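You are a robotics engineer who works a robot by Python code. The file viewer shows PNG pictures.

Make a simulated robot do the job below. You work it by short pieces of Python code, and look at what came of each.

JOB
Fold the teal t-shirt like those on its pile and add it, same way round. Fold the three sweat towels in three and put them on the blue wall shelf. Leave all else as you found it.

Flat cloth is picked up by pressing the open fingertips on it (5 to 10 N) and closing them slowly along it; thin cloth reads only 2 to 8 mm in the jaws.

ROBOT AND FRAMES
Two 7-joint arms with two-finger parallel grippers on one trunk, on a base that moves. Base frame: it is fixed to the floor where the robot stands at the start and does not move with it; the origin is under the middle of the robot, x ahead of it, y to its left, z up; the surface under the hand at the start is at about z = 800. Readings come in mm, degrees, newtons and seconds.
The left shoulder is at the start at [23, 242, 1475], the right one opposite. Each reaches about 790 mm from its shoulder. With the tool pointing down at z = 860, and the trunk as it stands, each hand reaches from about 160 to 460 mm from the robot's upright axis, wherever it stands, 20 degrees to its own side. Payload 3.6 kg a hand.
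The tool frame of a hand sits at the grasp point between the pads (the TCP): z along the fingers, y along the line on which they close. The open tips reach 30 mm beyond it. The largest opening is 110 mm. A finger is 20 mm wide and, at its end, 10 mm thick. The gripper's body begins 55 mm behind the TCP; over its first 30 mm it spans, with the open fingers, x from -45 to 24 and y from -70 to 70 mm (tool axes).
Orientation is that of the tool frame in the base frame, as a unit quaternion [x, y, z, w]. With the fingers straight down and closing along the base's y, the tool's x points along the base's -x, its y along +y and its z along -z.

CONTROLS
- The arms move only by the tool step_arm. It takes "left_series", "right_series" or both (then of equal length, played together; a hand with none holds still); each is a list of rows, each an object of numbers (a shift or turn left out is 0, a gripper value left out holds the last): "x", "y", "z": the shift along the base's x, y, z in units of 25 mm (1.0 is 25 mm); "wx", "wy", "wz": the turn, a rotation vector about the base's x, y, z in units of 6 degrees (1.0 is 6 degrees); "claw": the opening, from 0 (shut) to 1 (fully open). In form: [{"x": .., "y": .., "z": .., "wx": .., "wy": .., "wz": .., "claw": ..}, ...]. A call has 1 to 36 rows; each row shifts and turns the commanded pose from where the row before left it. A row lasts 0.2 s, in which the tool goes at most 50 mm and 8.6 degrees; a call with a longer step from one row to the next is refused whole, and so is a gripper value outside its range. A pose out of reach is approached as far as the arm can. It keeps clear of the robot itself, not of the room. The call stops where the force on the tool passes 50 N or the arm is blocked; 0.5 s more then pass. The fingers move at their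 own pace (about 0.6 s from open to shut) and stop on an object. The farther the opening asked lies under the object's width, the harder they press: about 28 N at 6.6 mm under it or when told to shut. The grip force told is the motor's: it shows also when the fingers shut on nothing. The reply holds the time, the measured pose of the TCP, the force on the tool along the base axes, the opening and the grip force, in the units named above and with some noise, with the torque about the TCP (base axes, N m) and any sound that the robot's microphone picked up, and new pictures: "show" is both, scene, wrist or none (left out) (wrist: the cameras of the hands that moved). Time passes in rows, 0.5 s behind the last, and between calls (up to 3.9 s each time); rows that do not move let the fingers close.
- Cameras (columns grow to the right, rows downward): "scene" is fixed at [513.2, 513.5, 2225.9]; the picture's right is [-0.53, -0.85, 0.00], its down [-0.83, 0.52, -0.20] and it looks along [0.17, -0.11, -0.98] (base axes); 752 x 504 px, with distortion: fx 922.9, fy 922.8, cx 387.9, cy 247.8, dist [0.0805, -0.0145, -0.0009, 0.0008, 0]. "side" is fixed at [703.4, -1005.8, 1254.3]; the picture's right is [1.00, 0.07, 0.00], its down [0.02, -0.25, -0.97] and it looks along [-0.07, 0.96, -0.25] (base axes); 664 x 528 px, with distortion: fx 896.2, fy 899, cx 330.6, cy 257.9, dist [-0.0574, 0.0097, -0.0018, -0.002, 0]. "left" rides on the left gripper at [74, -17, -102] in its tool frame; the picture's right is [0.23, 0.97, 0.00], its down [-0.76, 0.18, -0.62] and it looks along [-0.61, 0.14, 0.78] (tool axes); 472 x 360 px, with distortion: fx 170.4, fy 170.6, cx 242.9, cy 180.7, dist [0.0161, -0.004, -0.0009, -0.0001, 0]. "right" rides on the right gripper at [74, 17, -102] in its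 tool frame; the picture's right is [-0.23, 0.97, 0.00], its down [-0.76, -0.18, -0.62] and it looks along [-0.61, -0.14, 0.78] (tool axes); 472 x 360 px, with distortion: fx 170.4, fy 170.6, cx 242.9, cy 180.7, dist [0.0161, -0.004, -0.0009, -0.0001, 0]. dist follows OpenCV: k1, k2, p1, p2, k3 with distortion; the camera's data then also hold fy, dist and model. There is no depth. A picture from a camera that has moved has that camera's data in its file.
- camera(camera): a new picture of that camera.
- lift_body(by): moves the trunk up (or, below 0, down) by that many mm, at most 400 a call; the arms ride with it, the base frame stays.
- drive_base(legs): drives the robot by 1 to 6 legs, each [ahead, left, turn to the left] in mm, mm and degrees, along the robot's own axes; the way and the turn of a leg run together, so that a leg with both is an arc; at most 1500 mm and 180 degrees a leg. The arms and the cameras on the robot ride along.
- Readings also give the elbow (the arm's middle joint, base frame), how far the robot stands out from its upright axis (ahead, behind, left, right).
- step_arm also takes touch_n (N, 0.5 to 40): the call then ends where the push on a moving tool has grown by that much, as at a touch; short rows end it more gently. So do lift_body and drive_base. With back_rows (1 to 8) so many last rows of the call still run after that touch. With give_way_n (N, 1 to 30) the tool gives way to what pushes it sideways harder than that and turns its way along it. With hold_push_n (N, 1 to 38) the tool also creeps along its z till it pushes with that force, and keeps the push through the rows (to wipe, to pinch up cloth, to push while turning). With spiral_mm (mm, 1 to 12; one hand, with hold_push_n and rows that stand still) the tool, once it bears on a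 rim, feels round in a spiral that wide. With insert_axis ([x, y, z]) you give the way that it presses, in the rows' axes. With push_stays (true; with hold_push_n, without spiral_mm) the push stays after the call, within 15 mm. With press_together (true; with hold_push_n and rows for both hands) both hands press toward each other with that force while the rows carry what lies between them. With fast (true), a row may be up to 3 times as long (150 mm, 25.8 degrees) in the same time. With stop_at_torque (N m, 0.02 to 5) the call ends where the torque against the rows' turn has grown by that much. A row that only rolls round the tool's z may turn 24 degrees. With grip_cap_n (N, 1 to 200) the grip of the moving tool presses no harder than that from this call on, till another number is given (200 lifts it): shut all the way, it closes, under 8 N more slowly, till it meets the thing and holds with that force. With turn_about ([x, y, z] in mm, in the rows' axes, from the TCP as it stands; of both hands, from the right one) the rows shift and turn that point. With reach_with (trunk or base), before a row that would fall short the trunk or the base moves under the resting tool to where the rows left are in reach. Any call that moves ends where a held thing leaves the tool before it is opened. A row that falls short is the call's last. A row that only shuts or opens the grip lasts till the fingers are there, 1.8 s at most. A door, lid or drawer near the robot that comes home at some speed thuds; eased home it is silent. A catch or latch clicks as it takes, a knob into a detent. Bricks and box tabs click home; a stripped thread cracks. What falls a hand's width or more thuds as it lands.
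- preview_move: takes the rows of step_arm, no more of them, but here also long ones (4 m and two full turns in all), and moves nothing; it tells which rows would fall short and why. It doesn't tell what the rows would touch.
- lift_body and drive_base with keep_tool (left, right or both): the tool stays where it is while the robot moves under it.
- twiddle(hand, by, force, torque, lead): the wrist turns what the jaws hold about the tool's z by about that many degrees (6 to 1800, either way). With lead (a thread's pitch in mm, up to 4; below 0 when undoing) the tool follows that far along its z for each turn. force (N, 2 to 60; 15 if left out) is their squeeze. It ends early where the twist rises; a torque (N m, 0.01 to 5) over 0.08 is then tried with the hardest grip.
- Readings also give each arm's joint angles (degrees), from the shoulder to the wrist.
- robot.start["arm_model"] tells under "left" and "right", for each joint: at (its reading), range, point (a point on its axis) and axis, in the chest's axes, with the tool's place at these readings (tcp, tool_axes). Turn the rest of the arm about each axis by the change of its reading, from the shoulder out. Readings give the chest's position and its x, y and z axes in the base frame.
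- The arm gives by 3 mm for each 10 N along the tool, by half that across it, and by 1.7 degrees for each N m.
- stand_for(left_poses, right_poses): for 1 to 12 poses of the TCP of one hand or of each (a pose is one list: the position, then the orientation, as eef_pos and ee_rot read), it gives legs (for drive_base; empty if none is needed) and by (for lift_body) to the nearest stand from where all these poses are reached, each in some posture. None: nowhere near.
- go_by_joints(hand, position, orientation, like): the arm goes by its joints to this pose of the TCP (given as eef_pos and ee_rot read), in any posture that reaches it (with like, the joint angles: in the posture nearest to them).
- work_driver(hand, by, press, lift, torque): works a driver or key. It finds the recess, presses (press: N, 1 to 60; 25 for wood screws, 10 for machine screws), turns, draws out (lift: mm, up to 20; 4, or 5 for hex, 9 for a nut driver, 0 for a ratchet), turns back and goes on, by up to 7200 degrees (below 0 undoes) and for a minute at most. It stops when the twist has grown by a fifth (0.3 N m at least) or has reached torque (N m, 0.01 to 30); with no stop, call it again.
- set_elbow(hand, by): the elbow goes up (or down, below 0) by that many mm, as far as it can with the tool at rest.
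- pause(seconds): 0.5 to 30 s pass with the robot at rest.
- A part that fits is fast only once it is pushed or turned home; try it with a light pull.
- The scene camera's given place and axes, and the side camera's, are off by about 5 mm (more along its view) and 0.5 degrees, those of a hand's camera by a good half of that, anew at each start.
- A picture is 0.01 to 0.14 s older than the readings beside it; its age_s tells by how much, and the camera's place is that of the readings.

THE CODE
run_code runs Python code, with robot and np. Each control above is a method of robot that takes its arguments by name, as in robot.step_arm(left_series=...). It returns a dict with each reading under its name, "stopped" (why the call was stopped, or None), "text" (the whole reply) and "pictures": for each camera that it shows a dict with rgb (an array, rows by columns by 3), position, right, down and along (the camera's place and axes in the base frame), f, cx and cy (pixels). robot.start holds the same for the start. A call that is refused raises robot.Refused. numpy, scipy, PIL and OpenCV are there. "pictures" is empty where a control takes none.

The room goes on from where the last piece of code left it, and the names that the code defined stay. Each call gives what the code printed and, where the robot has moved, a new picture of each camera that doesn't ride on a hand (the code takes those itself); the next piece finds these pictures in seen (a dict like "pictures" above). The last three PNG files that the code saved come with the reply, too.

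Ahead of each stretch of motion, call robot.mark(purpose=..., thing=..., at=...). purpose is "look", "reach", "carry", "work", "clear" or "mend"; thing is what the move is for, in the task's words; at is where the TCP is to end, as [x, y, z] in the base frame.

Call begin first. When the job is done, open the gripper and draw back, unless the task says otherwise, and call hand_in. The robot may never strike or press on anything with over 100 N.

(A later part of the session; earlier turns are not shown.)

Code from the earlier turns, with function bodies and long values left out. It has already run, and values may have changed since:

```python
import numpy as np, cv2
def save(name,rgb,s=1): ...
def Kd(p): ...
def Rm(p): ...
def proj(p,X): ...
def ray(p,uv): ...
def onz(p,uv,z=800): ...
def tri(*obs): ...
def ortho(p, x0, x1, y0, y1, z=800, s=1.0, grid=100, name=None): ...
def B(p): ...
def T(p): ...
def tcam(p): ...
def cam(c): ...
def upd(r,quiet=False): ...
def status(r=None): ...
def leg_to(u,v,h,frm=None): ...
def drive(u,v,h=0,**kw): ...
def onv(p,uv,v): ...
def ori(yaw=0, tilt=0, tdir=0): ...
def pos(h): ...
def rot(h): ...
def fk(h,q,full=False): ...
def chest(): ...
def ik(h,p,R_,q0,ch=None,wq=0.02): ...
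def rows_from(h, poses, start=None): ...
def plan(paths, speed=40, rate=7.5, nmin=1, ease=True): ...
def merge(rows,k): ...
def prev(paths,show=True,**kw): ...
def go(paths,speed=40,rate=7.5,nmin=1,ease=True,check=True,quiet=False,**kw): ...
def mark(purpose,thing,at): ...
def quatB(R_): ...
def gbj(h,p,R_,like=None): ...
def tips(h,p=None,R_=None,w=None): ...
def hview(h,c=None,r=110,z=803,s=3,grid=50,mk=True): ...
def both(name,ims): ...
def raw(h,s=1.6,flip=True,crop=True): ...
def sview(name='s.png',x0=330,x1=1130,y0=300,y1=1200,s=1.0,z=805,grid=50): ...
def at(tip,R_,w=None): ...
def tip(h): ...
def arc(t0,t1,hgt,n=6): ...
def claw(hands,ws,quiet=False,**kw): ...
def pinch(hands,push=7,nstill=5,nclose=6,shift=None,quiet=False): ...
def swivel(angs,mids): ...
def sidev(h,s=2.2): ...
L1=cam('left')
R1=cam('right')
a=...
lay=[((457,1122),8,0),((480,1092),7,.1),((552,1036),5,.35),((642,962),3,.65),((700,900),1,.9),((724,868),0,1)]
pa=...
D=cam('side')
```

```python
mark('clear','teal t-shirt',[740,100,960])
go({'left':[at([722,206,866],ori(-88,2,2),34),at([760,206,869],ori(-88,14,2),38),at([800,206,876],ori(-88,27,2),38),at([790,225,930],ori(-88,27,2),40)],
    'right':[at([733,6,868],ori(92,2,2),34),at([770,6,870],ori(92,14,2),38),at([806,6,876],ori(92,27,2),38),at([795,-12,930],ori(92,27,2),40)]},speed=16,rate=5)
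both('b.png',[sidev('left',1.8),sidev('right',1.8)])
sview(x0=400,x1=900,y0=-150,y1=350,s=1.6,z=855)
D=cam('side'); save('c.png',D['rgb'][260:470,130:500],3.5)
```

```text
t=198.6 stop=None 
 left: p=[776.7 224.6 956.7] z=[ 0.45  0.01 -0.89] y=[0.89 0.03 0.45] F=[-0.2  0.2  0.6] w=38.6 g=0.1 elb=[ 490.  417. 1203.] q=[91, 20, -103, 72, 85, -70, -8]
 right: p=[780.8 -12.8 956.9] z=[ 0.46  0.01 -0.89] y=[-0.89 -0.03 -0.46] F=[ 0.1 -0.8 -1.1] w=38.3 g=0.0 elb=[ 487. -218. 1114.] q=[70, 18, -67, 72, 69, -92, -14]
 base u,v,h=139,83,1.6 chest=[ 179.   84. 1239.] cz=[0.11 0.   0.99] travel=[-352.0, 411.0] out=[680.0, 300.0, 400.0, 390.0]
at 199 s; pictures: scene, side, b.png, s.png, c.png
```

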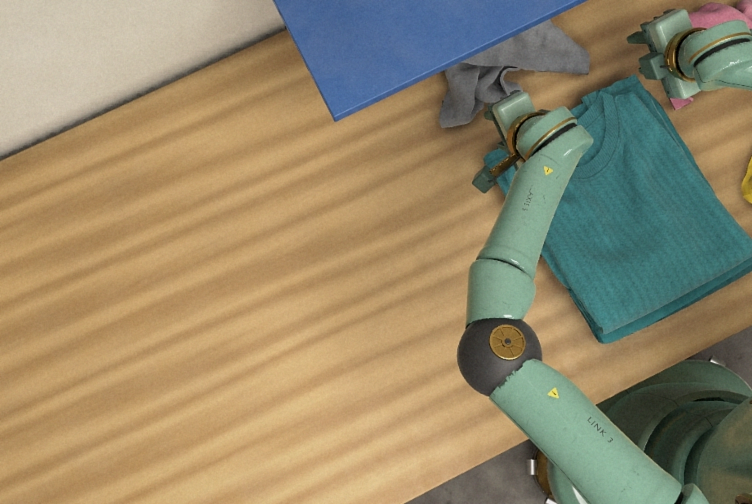

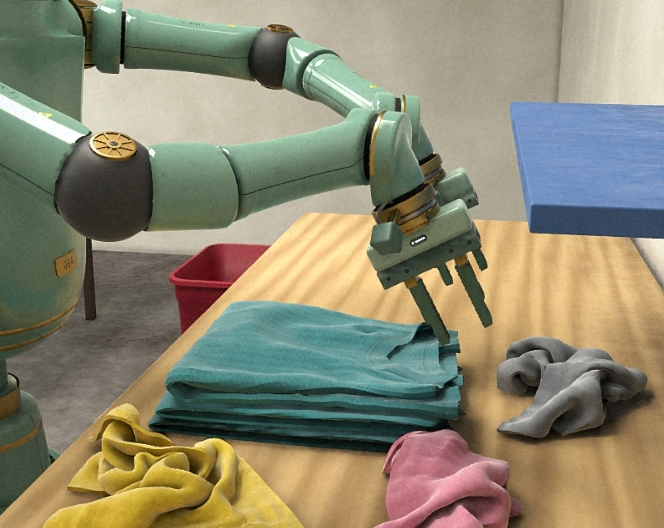

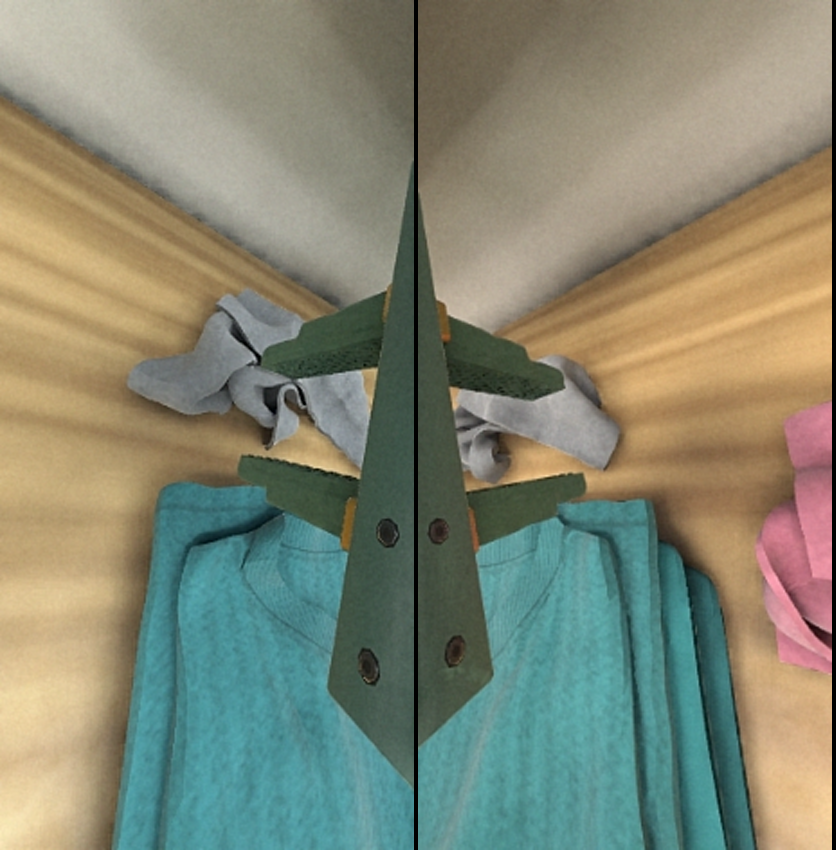

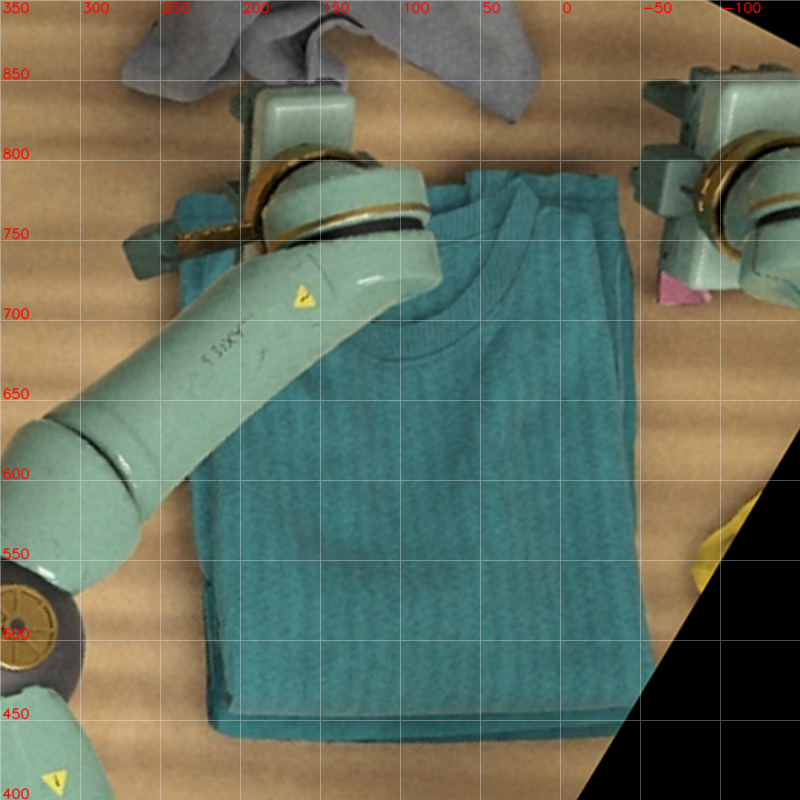

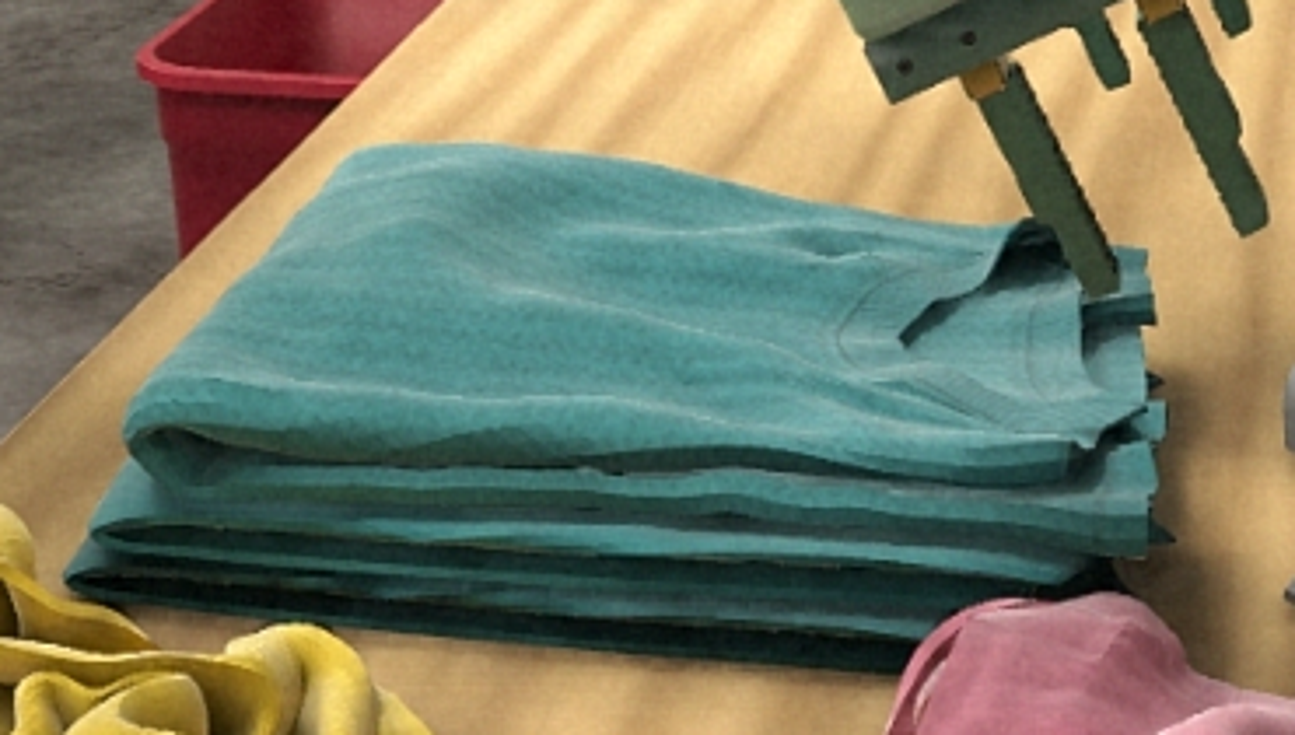

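```python
L1=cam('left');R1=cam('right');D=cam('side');S=cam('scene')
for n,uv,v in (('nearL',(237,301),205),('nearR',(175,368),-50),('midR',(300,382),-35),('farR',(430,385),-20),('midL',(300,304),205),('farL',(400,322),205),('pileR',(300,413),-48)): print(n,onv(D,uv,v))
save('a.png',np.hstack([ortho(L1,780,1130,-50,320,z=815,s=2,grid=50),ortho(R1,780,1130,-50,320,z=815,s=2,grid=50)]))
save('c.png',D['rgb'][320:450,480:664],7)
save('s.png',S['rgb'][0:150,410:620],6)
```

```text
nearL [470. 205. 884.]
nearR [470. -50. 886.]
midR [608. -35. 873.]
farR [749. -20. 873.]
midL [558. 205. 885.]
farL [695. 205. 867.]
pileR [610. -48. 842.]
at 199 s; pictures: a.png, c.png, s.png
```

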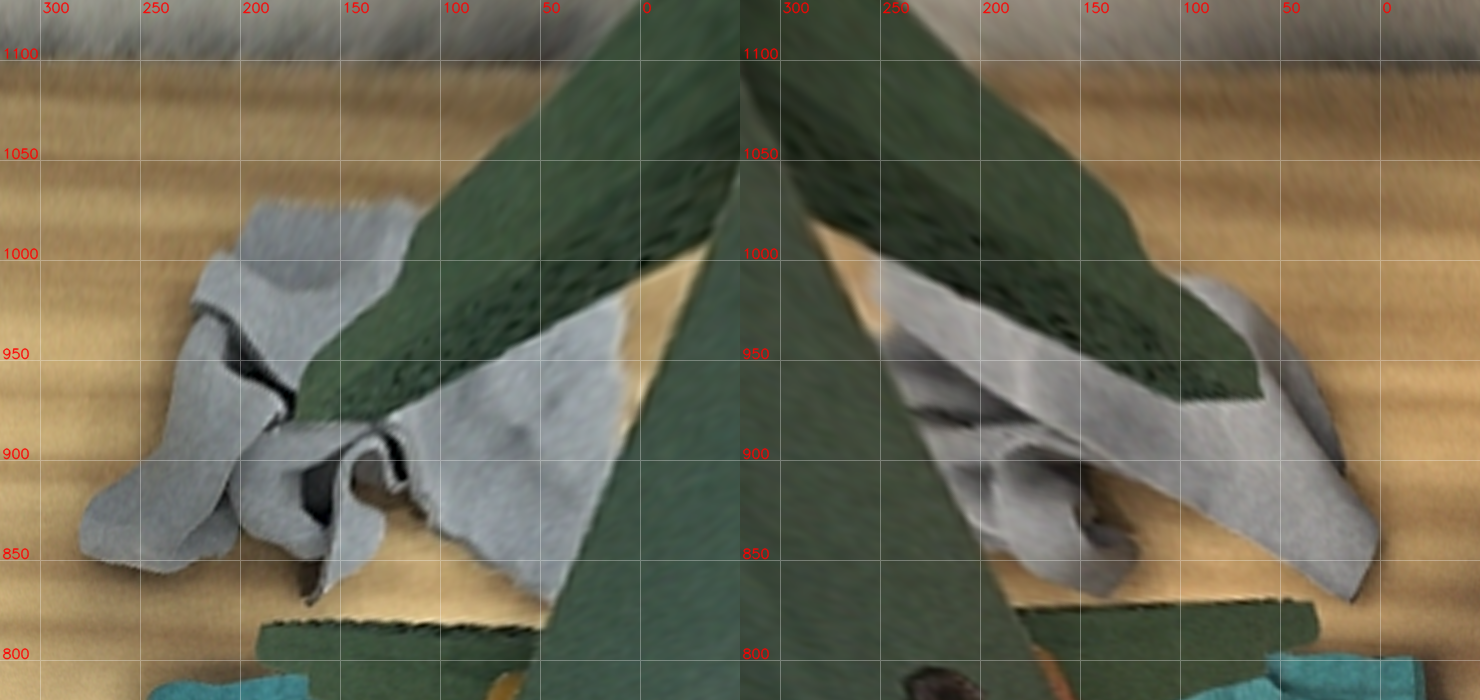

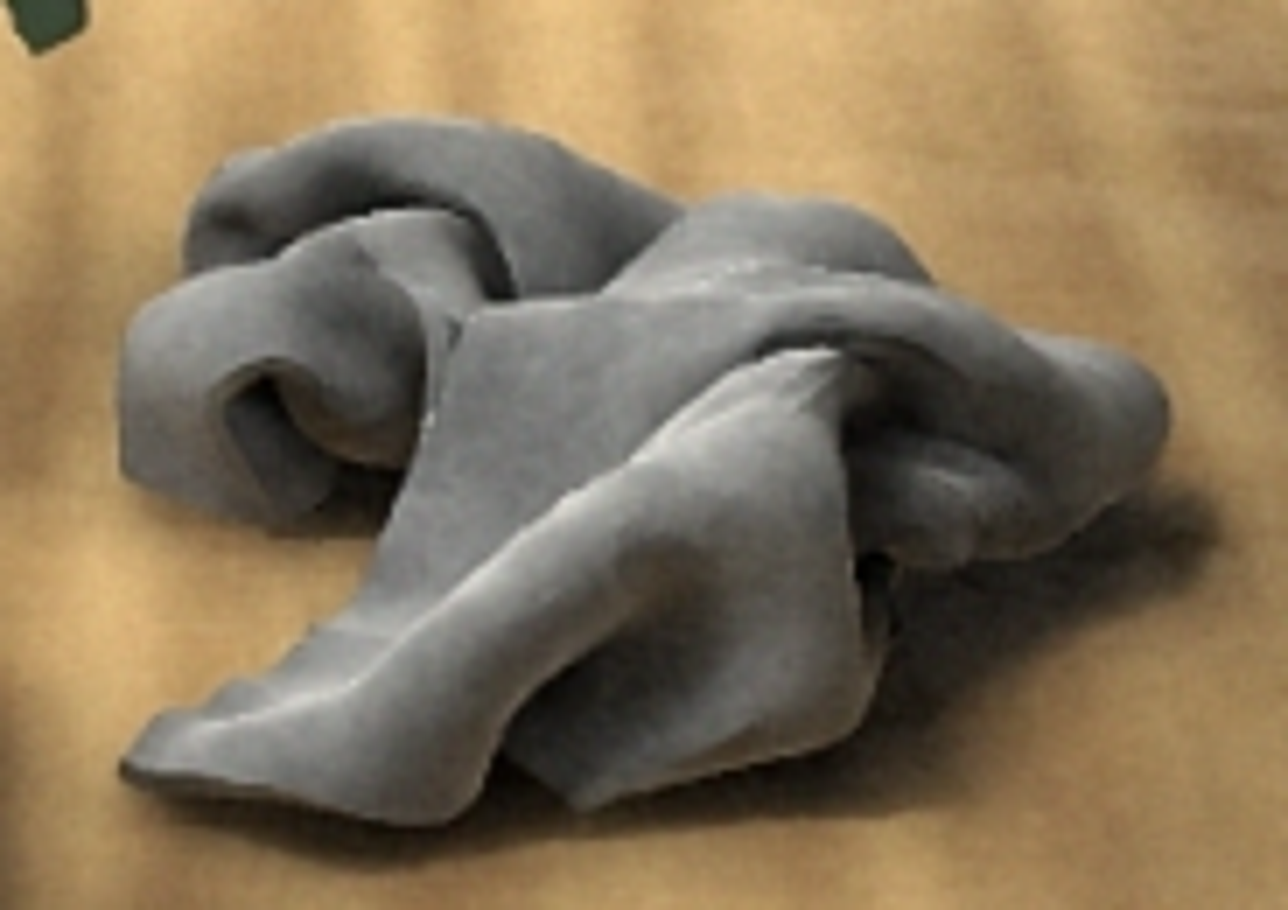

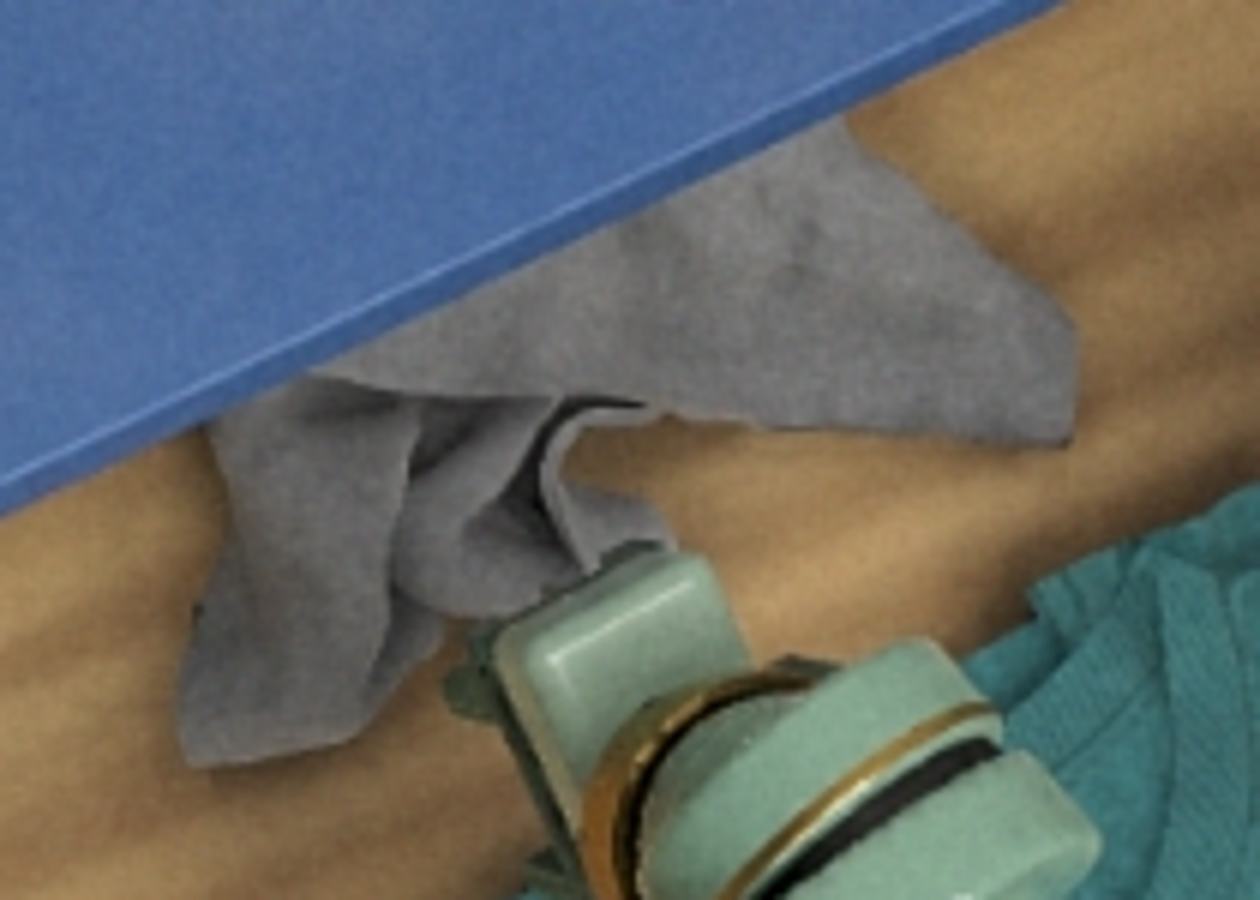

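```python
mark('reach','grey sweat towel',[840,22,835])
go({'left':[at([600,330,1040],ori(-60,15,2),60)],'right':[at([745,-128,985],ori(92,22,2),40)]},speed=36,quiet=True)
drive(200,232,0)
upd(robot.lift_body(by=-60))
prev({'right':[at([835,24,880],ori(95,10,5),40),at([842,24,803],ori(95,6,5),40)]})
both('a.png',[hview('right',c=[850,30],r=120,s=3,z=808)])
```

```text
t=202.6 stop=None 
 left: p=[ 659.1  463.9 1068.7] z=[ 0.26  0.01 -0.97] y=[0.85 0.47 0.23] F=[-0.1 -0.3  0.4] w=58.6 g=0.0 elb=[ 459.  709. 1286.] q=[112, 54, -106, 120, 109, -91, 32]
 right: p=[ 787.9    2.4 1012.4] z=[ 0.37  0.   -0.93] y=[-0.93 -0.   -0.37] F=[-0.2 -0.7 -0.5] w=38.3 g=0.1 elb=[ 500. -184. 1140.] q=[71, 38, -62, 92, 88, -104, -12]
 base u,v,h=199,228,-0.2 chest=[ 239.  230. 1240.] cz=[ 0.1  -0.    0.99] travel=[-353.0, 410.0] out=[630.0, 320.0, 550.0, 490.0]
t=203.9 stop=None 
 left: p=[ 658.7  464.4 1010. ] z=[ 0.26  0.   -0.96] y=[0.85 0.47 0.23] F=[0.2 0.  0.8] w=58.6 g=0.2 elb=[ 471.  718. 1193.] q=[104, 57, -93, 124, 110, -101, 38]
 right: p=[787.6   2.8 953.4] z=[ 0.38  0.   -0.93] y=[-0.93 -0.   -0.38] F=[-0.1 -0.3 -0.6] w=38.3 g=0.0 elb=[ 510. -196. 1084.] q=[74, 41, -64, 97, 89, -104, -9]
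 base u,v,h=199,228,-0.2 chest=[ 257.  231. 1180.] cz=[ 0.15 -0.    0.99] travel=[-293.0, 470.0] out=[630.0, 320.0, 550.0, 500.0]
preview N=5 k=1: every row is in reach
at 204 s; pictures: scene, side, a.png
```

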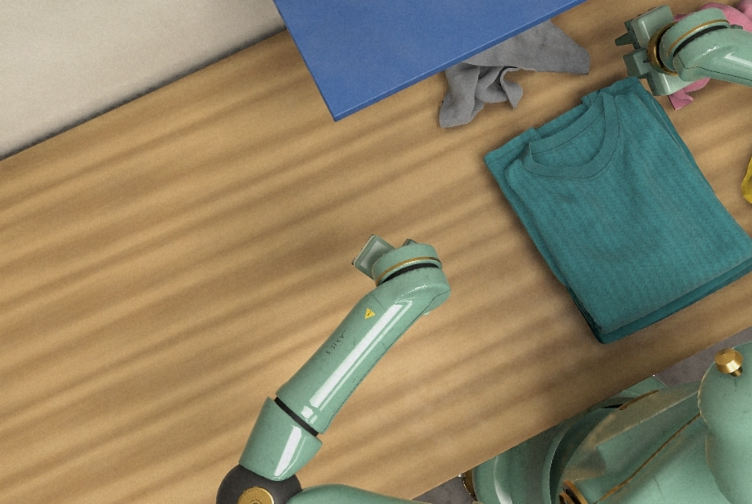

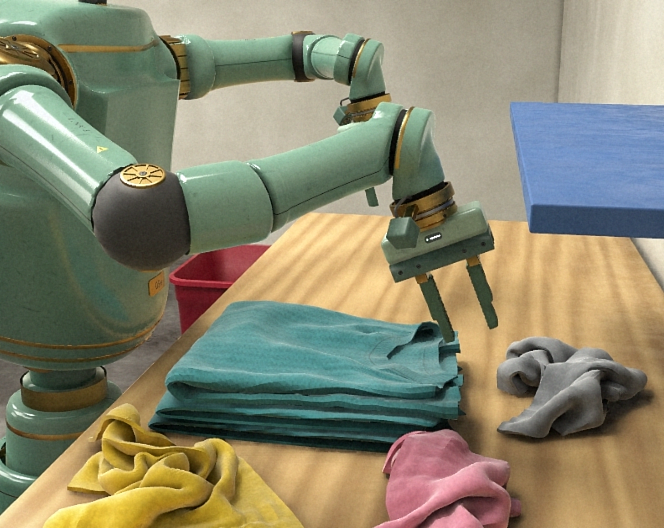

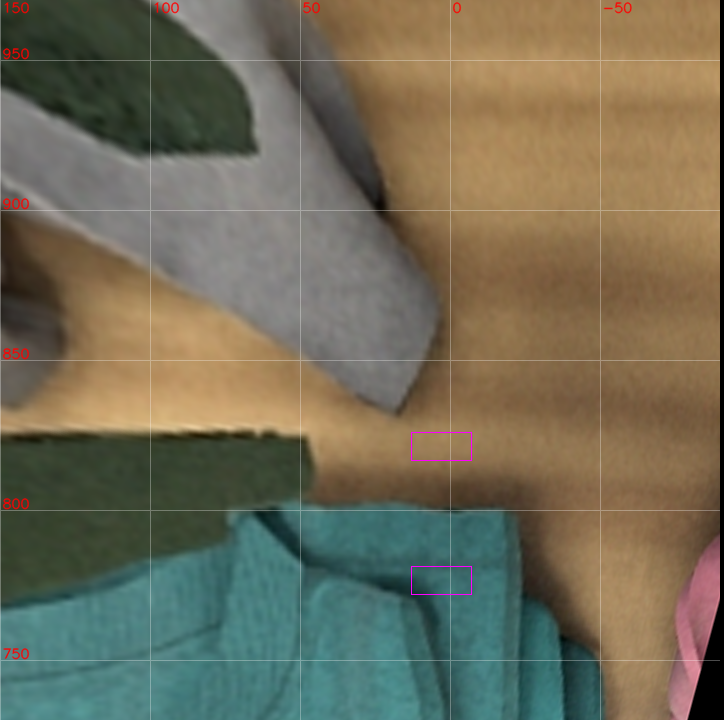

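```python
go({'right':[at([835,16,895],ori(100,21,10),40),at([853,22,845],ori(106,15,16),42),at([849,23,818],ori(108,8,18),42),at([845,22,806.5],ori(108,6,18),42)]},speed=20,rate=5)
save('b.png',raw('right',2.5))
D=cam('side'); save('c.png',D['rgb'][170:450,380:664],3.5)
```

```text
t=206.0 stop=None 
 left: p=[ 659.2  463.9 1008.9] z=[ 0.26  0.   -0.96] y=[0.85 0.47 0.23] F=[-0.1 -0.1  0.8] w=58.6 g=0.1 elb=[ 471.  717. 1193.] q=[104, 57, -93, 124, 110, -101, 38]
 right: p=[841.9  21.3 835.6] z=[ 0.1   0.04 -0.99] y=[-0.95 -0.31 -0.1 ] F=[ 0.  -0.5  0.1] w=41.3 g=0.0 elb=[ 554.  -89. 1056.] q=[73, 19, -64, 50, 90, -97, -52]
 base u,v,h=199,228,-0.2 chest=[ 258.  231. 1180.] cz=[ 0.15 -0.    0.99] travel=[-293.0, 470.0] out=[700.0, 320.0, 550.0, 390.0]
at 206 s; pictures: scene, side, b.png, c.png
```

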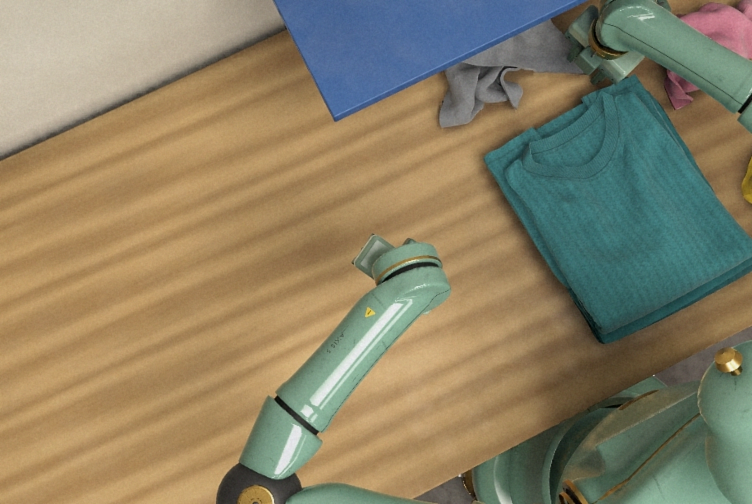

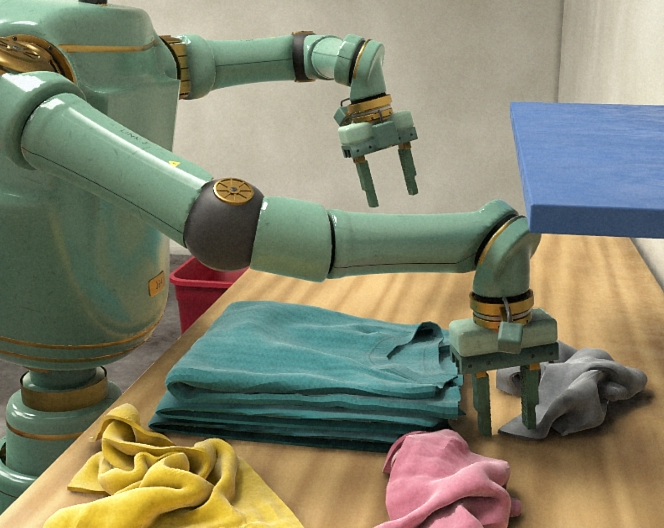

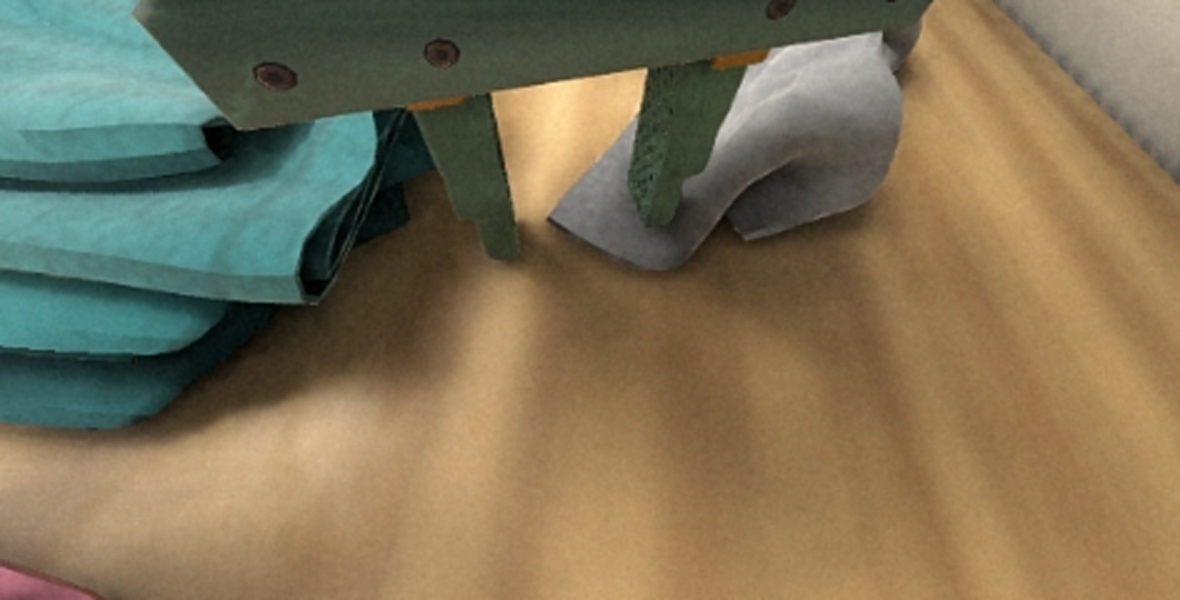

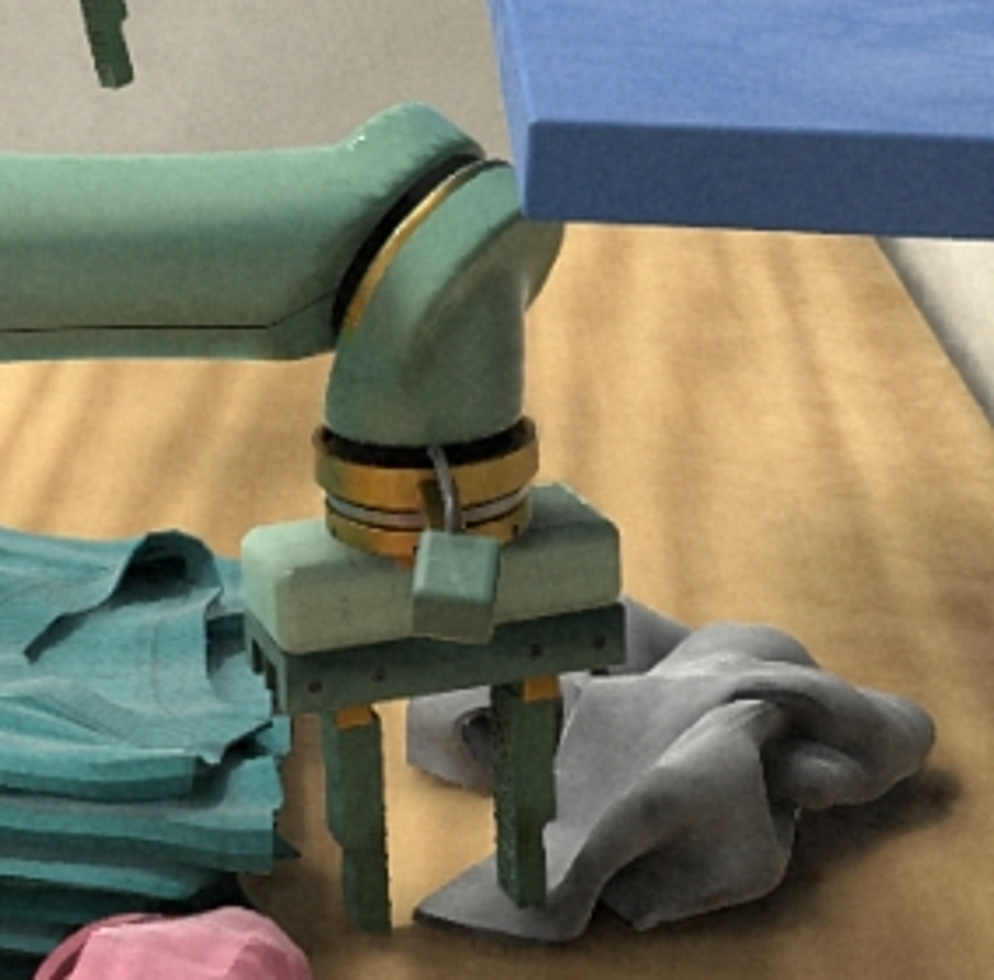

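```python
pinch(['right'],push=6,nstill=4,nclose=7,shift={'right':[9,3,0]})
save('b.png',raw('right',2.5))
```

```text
t=208.6 stop=None 
 left: p=[ 658.6  464.2 1008.9] z=[ 0.26  0.   -0.96] y=[0.85 0.47 0.23] F=[-0.1  0.3  0.4] w=58.6 g=0.0 elb=[ 471.  717. 1192.] q=[104, 57, -93, 124, 110, -101, 38]
 right: p=[852.   24.4 831.4] z=[ 0.1   0.03 -0.99] y=[-0.95 -0.31 -0.11] F=[-1.8 -1.2  6.3] w=3.0 g=20.1 elb=[ 560.  -73. 1060.] q=[74, 16, -64, 44, 88, -94, -56]
 base u,v,h=199,228,-0.3 chest=[ 257.  231. 1180.] cz=[ 0.15 -0.    0.99] travel=[-293.0, 470.0] out=[710.0, 320.0, 550.0, 380.0]
at 209 s; pictures: scene, side, b.png
```

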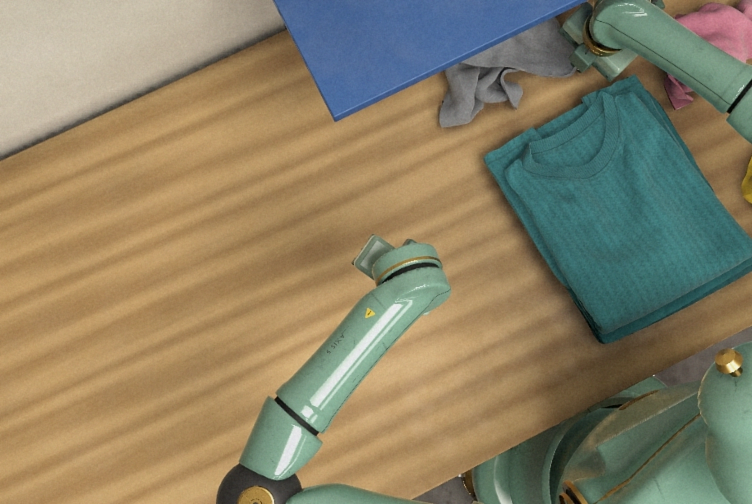

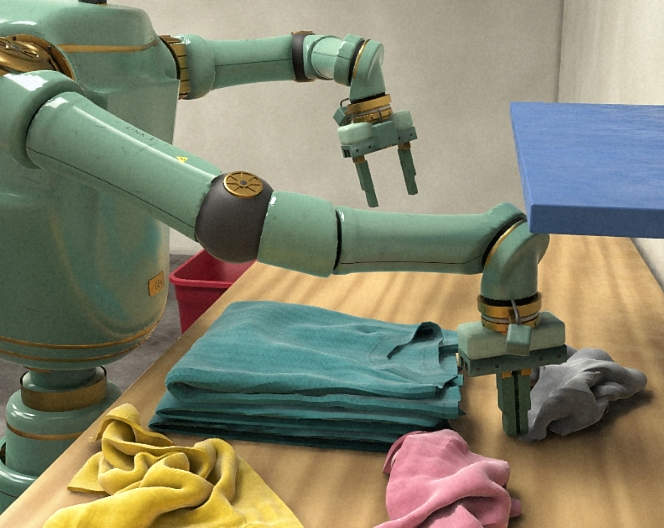

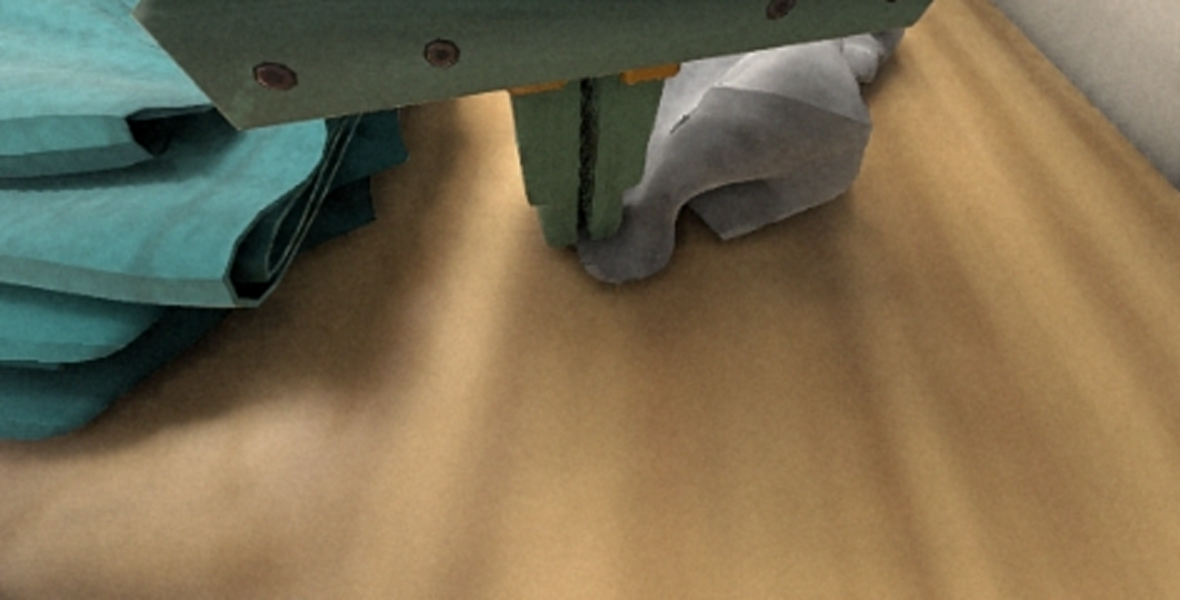

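```python
mark('carry','grey sweat towel',[560,470,1330])
go({'right':[at([857,35,835],ori(106,12,12)),at([862,80,885],ori(100,26,5)),at([868,140,920],ori(95,35,0))]},speed=24,quiet=True)
drive(130,610,0)
both('b.png',[raw('right')])
```

```text
t=213.9 stop=None 
 left: p=[ 585.8  844.7 1008.9] z=[ 0.26  0.01 -0.97] y=[0.85 0.48 0.23] F=[-0.2 -0.1  0.5] w=58.6 g=0.1 elb=[ 395. 1097. 1192.] q=[104, 57, -93, 124, 110, -101, 38]
 right: p=[780.7 522.1 941.5] z=[ 0.57  0.01 -0.82] y=[-0.82 -0.1  -0.57] F=[-0.3 -0.7 -1.1] w=3.0 g=19.7 elb=[ 490.  298. 1062.] q=[75, 18, -67, 81, 65, -95, -11]
 base u,v,h=129,605,0.1 chest=[ 186.  607. 1180.] cz=[0.15 0.   0.99] travel=[-293.0, 470.0] out=[680.0, 320.0, 550.0, 390.0]
at 214 s; pictures: scene, side, b.png
```

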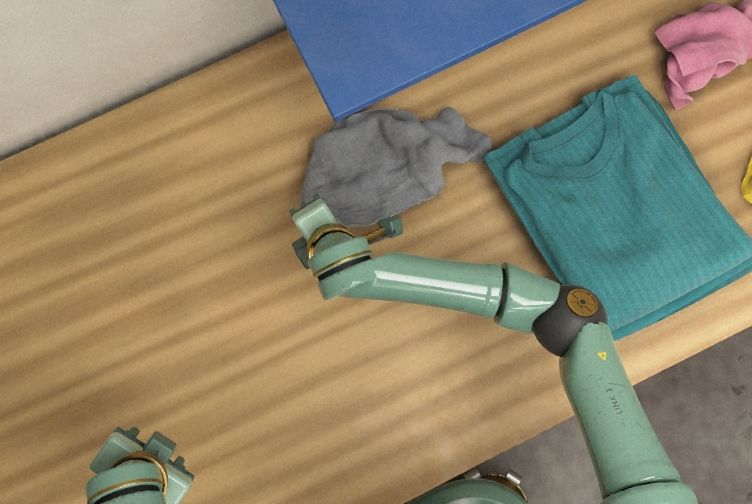

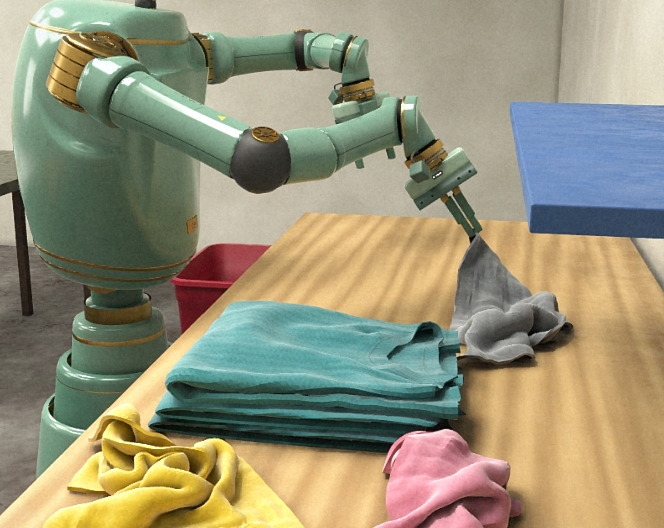

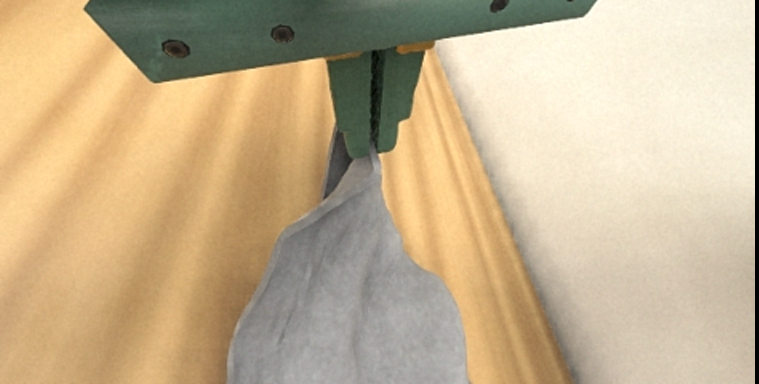

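```python
upd(robot.lift_body(by=230),True)
pa={'right':[at([700,540,1250],ori(92,25,0)),at([590,540,1310],ori(90,15,0))],'left':[at([540,880,1140],ori(-40,30,-45),70),at([480,830,1040],ori(-20,60,-70),80)]}
go(pa,speed=36)
def allv(name='v.png',s=1.6):
    both(name,[raw('left',s,crop=False),raw('right',s,crop=False)])
allv()
D=cam('side'); save('c.png',D['rgb'][0:330,240:500],3.2)
```

```text
t=220.4 stop=None 
 left: p=[ 470.4  854.5 1055.7] z=[ 0.3  -0.81 -0.5 ] y=[ 0.47  0.58 -0.66] F=[ 0.4 -0.6  0.7] w=79.7 g=0.0 elb=[ 223. 1143. 1323.] q=[37, 75, -79, 109, 157, -28, -48]
 right: p=[ 580.8  539.2 1340.6] z=[ 0.26  0.   -0.97] y=[-0.97  0.   -0.26] F=[-0.4 -0.1 -1. ] w=2.7 g=19.8 elb=[ 460.  278. 1421.] q=[91, 22, -69, 101, 131, -137, 38]
 base u,v,h=129,605,0.1 chest=[ 139.  608. 1409.] cz=[0.02 0.   1.  ] travel=[-523.0, 240.0] out=[490.0, 320.0, 600.0, 400.0]
at 221 s; pictures: scene, side, v.png, c.png
```

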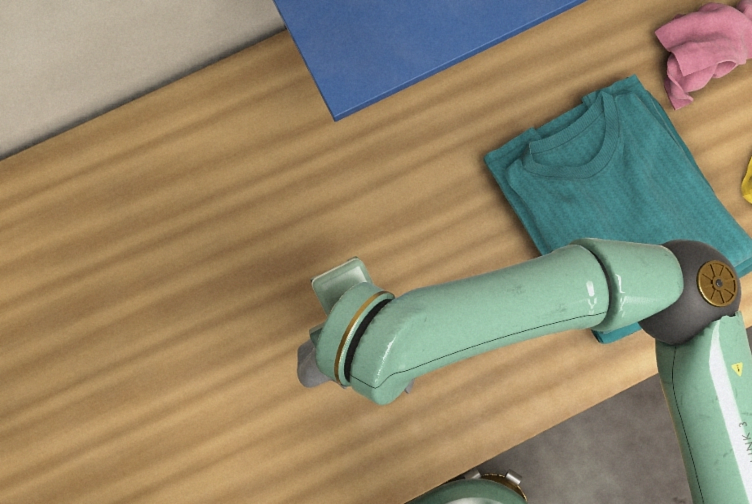

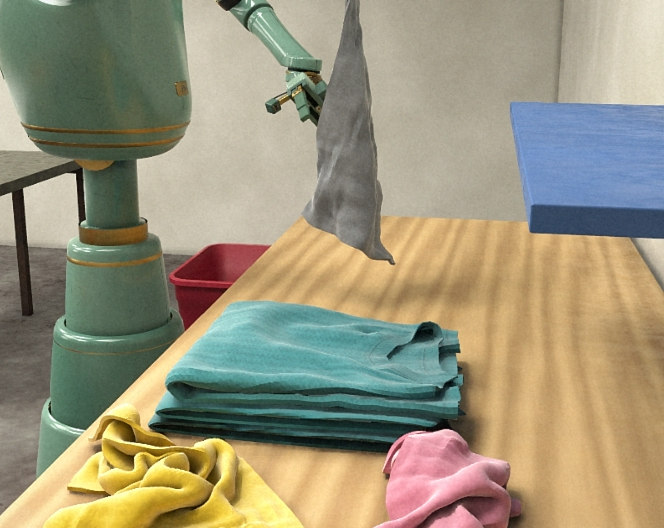

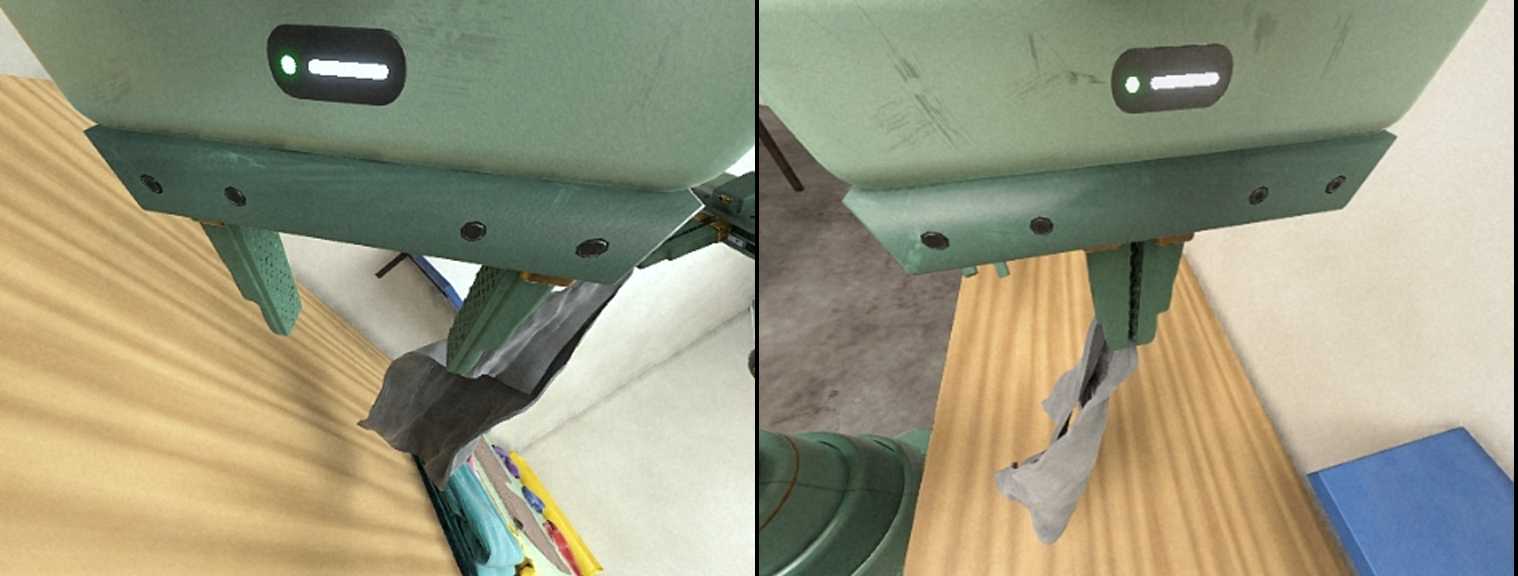

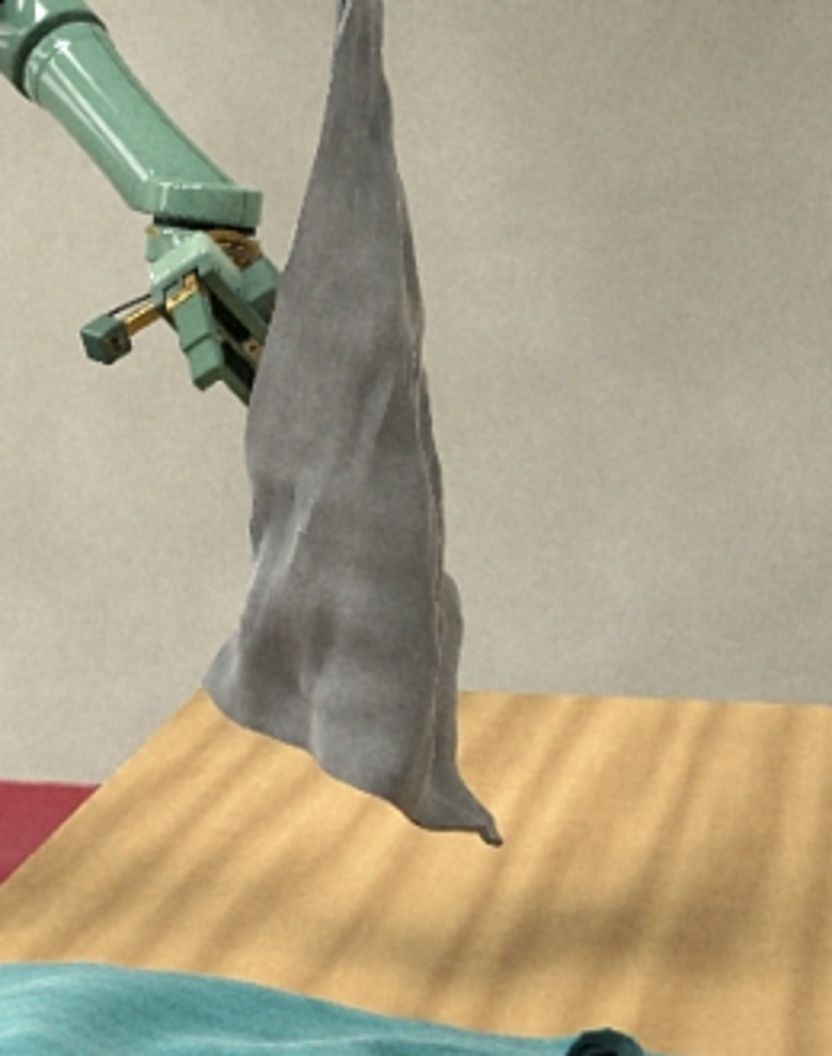

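```python
L1=cam('left');R1=cam('right');D=cam('side');S=cam('scene')
def zoom(p,x0,x1,y0,y1,s,flip=False,step=20,pts=None):
    a=cv2.resize(np.ascontiguousarray(p['rgb'][y0:y1,x0:x1]),None,fx=s,fy=s,interpolation=cv2.INTER_CUBIC)
    H,W=a.shape[:2]
    def m(x,y):
        X,Y=(x-x0+.5)*s,(y-y0+.5)*s
        return (int(W-X),int(H-Y)) if flip else (int(X),int(Y))
    if flip: a=np.ascontiguousarray(a[::-1,::-1])
    for x in range(int(np.ceil(x0/step))*step,x1,step):
        X=m(x,y0)[0]; cv2.line(a,(X,0),(X,8),(255,0,0),1); cv2.putText(a,str(x),(X-12,22),0,.42,(255,0,0),1,cv2.LINE_AA)
    for y in range(int(np.ceil(y0/step))*step,y1,step):
        Y=m(x0,y)[1]; cv2.line(a,(0,Y),(8,Y),(255,0,0),1); cv2.putText(a,str(y),(10,Y+4),0,.42,(255,0,0),1,cv2.LINE_AA)
    for X in (pts or []):
        u=proj(p,X); cv2.circle(a,m(*u),5,(0,255,255),1)
    return a
def gam(a,g=.7): return (255*(a/255.)**g).astype(np.uint8)
both('a.png',[gam(zoom(L1,70,260,40,200,4.5,True)),gam(zoom(R1,220,340,10,160,4.8,True))])
```

```text
at 225 s; pictures: a.png
```

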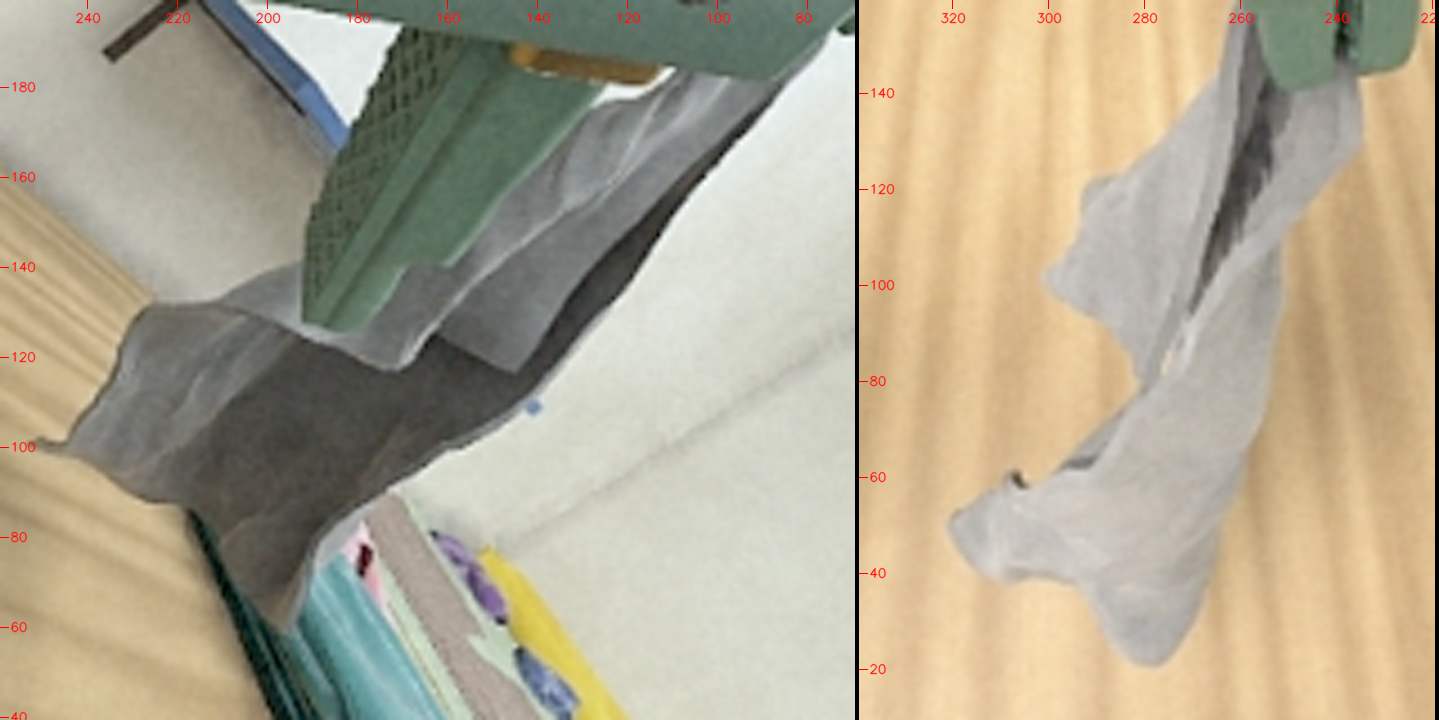

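```python
def along(p,uv,ds): o,d=ray(p,uv); return [o+d*t for t in ds]
pts=along(L1,(145,116.5),range(300,480,20))
for X in pts: print(X.round(),proj(R1,X).round(),proj(D,X).round(), round(np.linalg.norm(X-tip('right'))))
print('long corner',tri((L1,(196,58)),(D,(303.5,214)),(R1,(321,50))),tri((L1,(196,58)),(D,(303.5,214))))
print('bottom',tri((L1,(253,101)),(D,(396,264))))
print('ridge',tri((L1,(172,117)),(R1,(301,102))),tri((L1,(172,117)),(R1,(291,121))), tri((L1,(145,116.5)),(R1,(301,102))))
both('a.png',[gam(zoom(R1,220,340,10,160,4.8,True,pts=pts)),gam(zoom(D,280,420,0,280,2.6,False,pts=pts)),gam(zoom(S,270,440,320,430,4,False,pts=pts))])
```

```text
[ 481.  652. 1092.] [334. 139.] [308. 116.] 270
[ 489.  634. 1092.] [331. 131.] [310. 117.] 259
[ 496.  615. 1093.] [327. 122.] [312. 118.] 249
[ 504.  597. 1094.] [324. 113.] [314. 118.] 240
[ 511.  578. 1095.] [320. 103.] [317. 119.] 233
[ 518.  560. 1096.] [315.  93.] [319. 120.] 227
[ 526.  541. 1097.] [311.  82.] [321. 120.] 223
[ 533.  522. 1098.] [306.  70.] [323. 121.] 221
[ 541.  504. 1099.] [301.  57.] [326. 122.] 221
long corner (array([498.7, 518.3, 940.6]), [2.8, 1.4, 2.0]) (array([496.9, 521.5, 940.9]), [1.8, 1.8])
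bottom (array([648.6, 545. , 850.5]), [7.4, 7.4])
ridge (array([ 539.9,  581.5, 1056.6]), [2.7, 2.7]) (array([ 545.7,  607. , 1061.7]), [19.4, 19.4]) (array([ 530.1,  564.7, 1097.8]), [12.8, 12.8])
at 225 s; pictures: a.png
```

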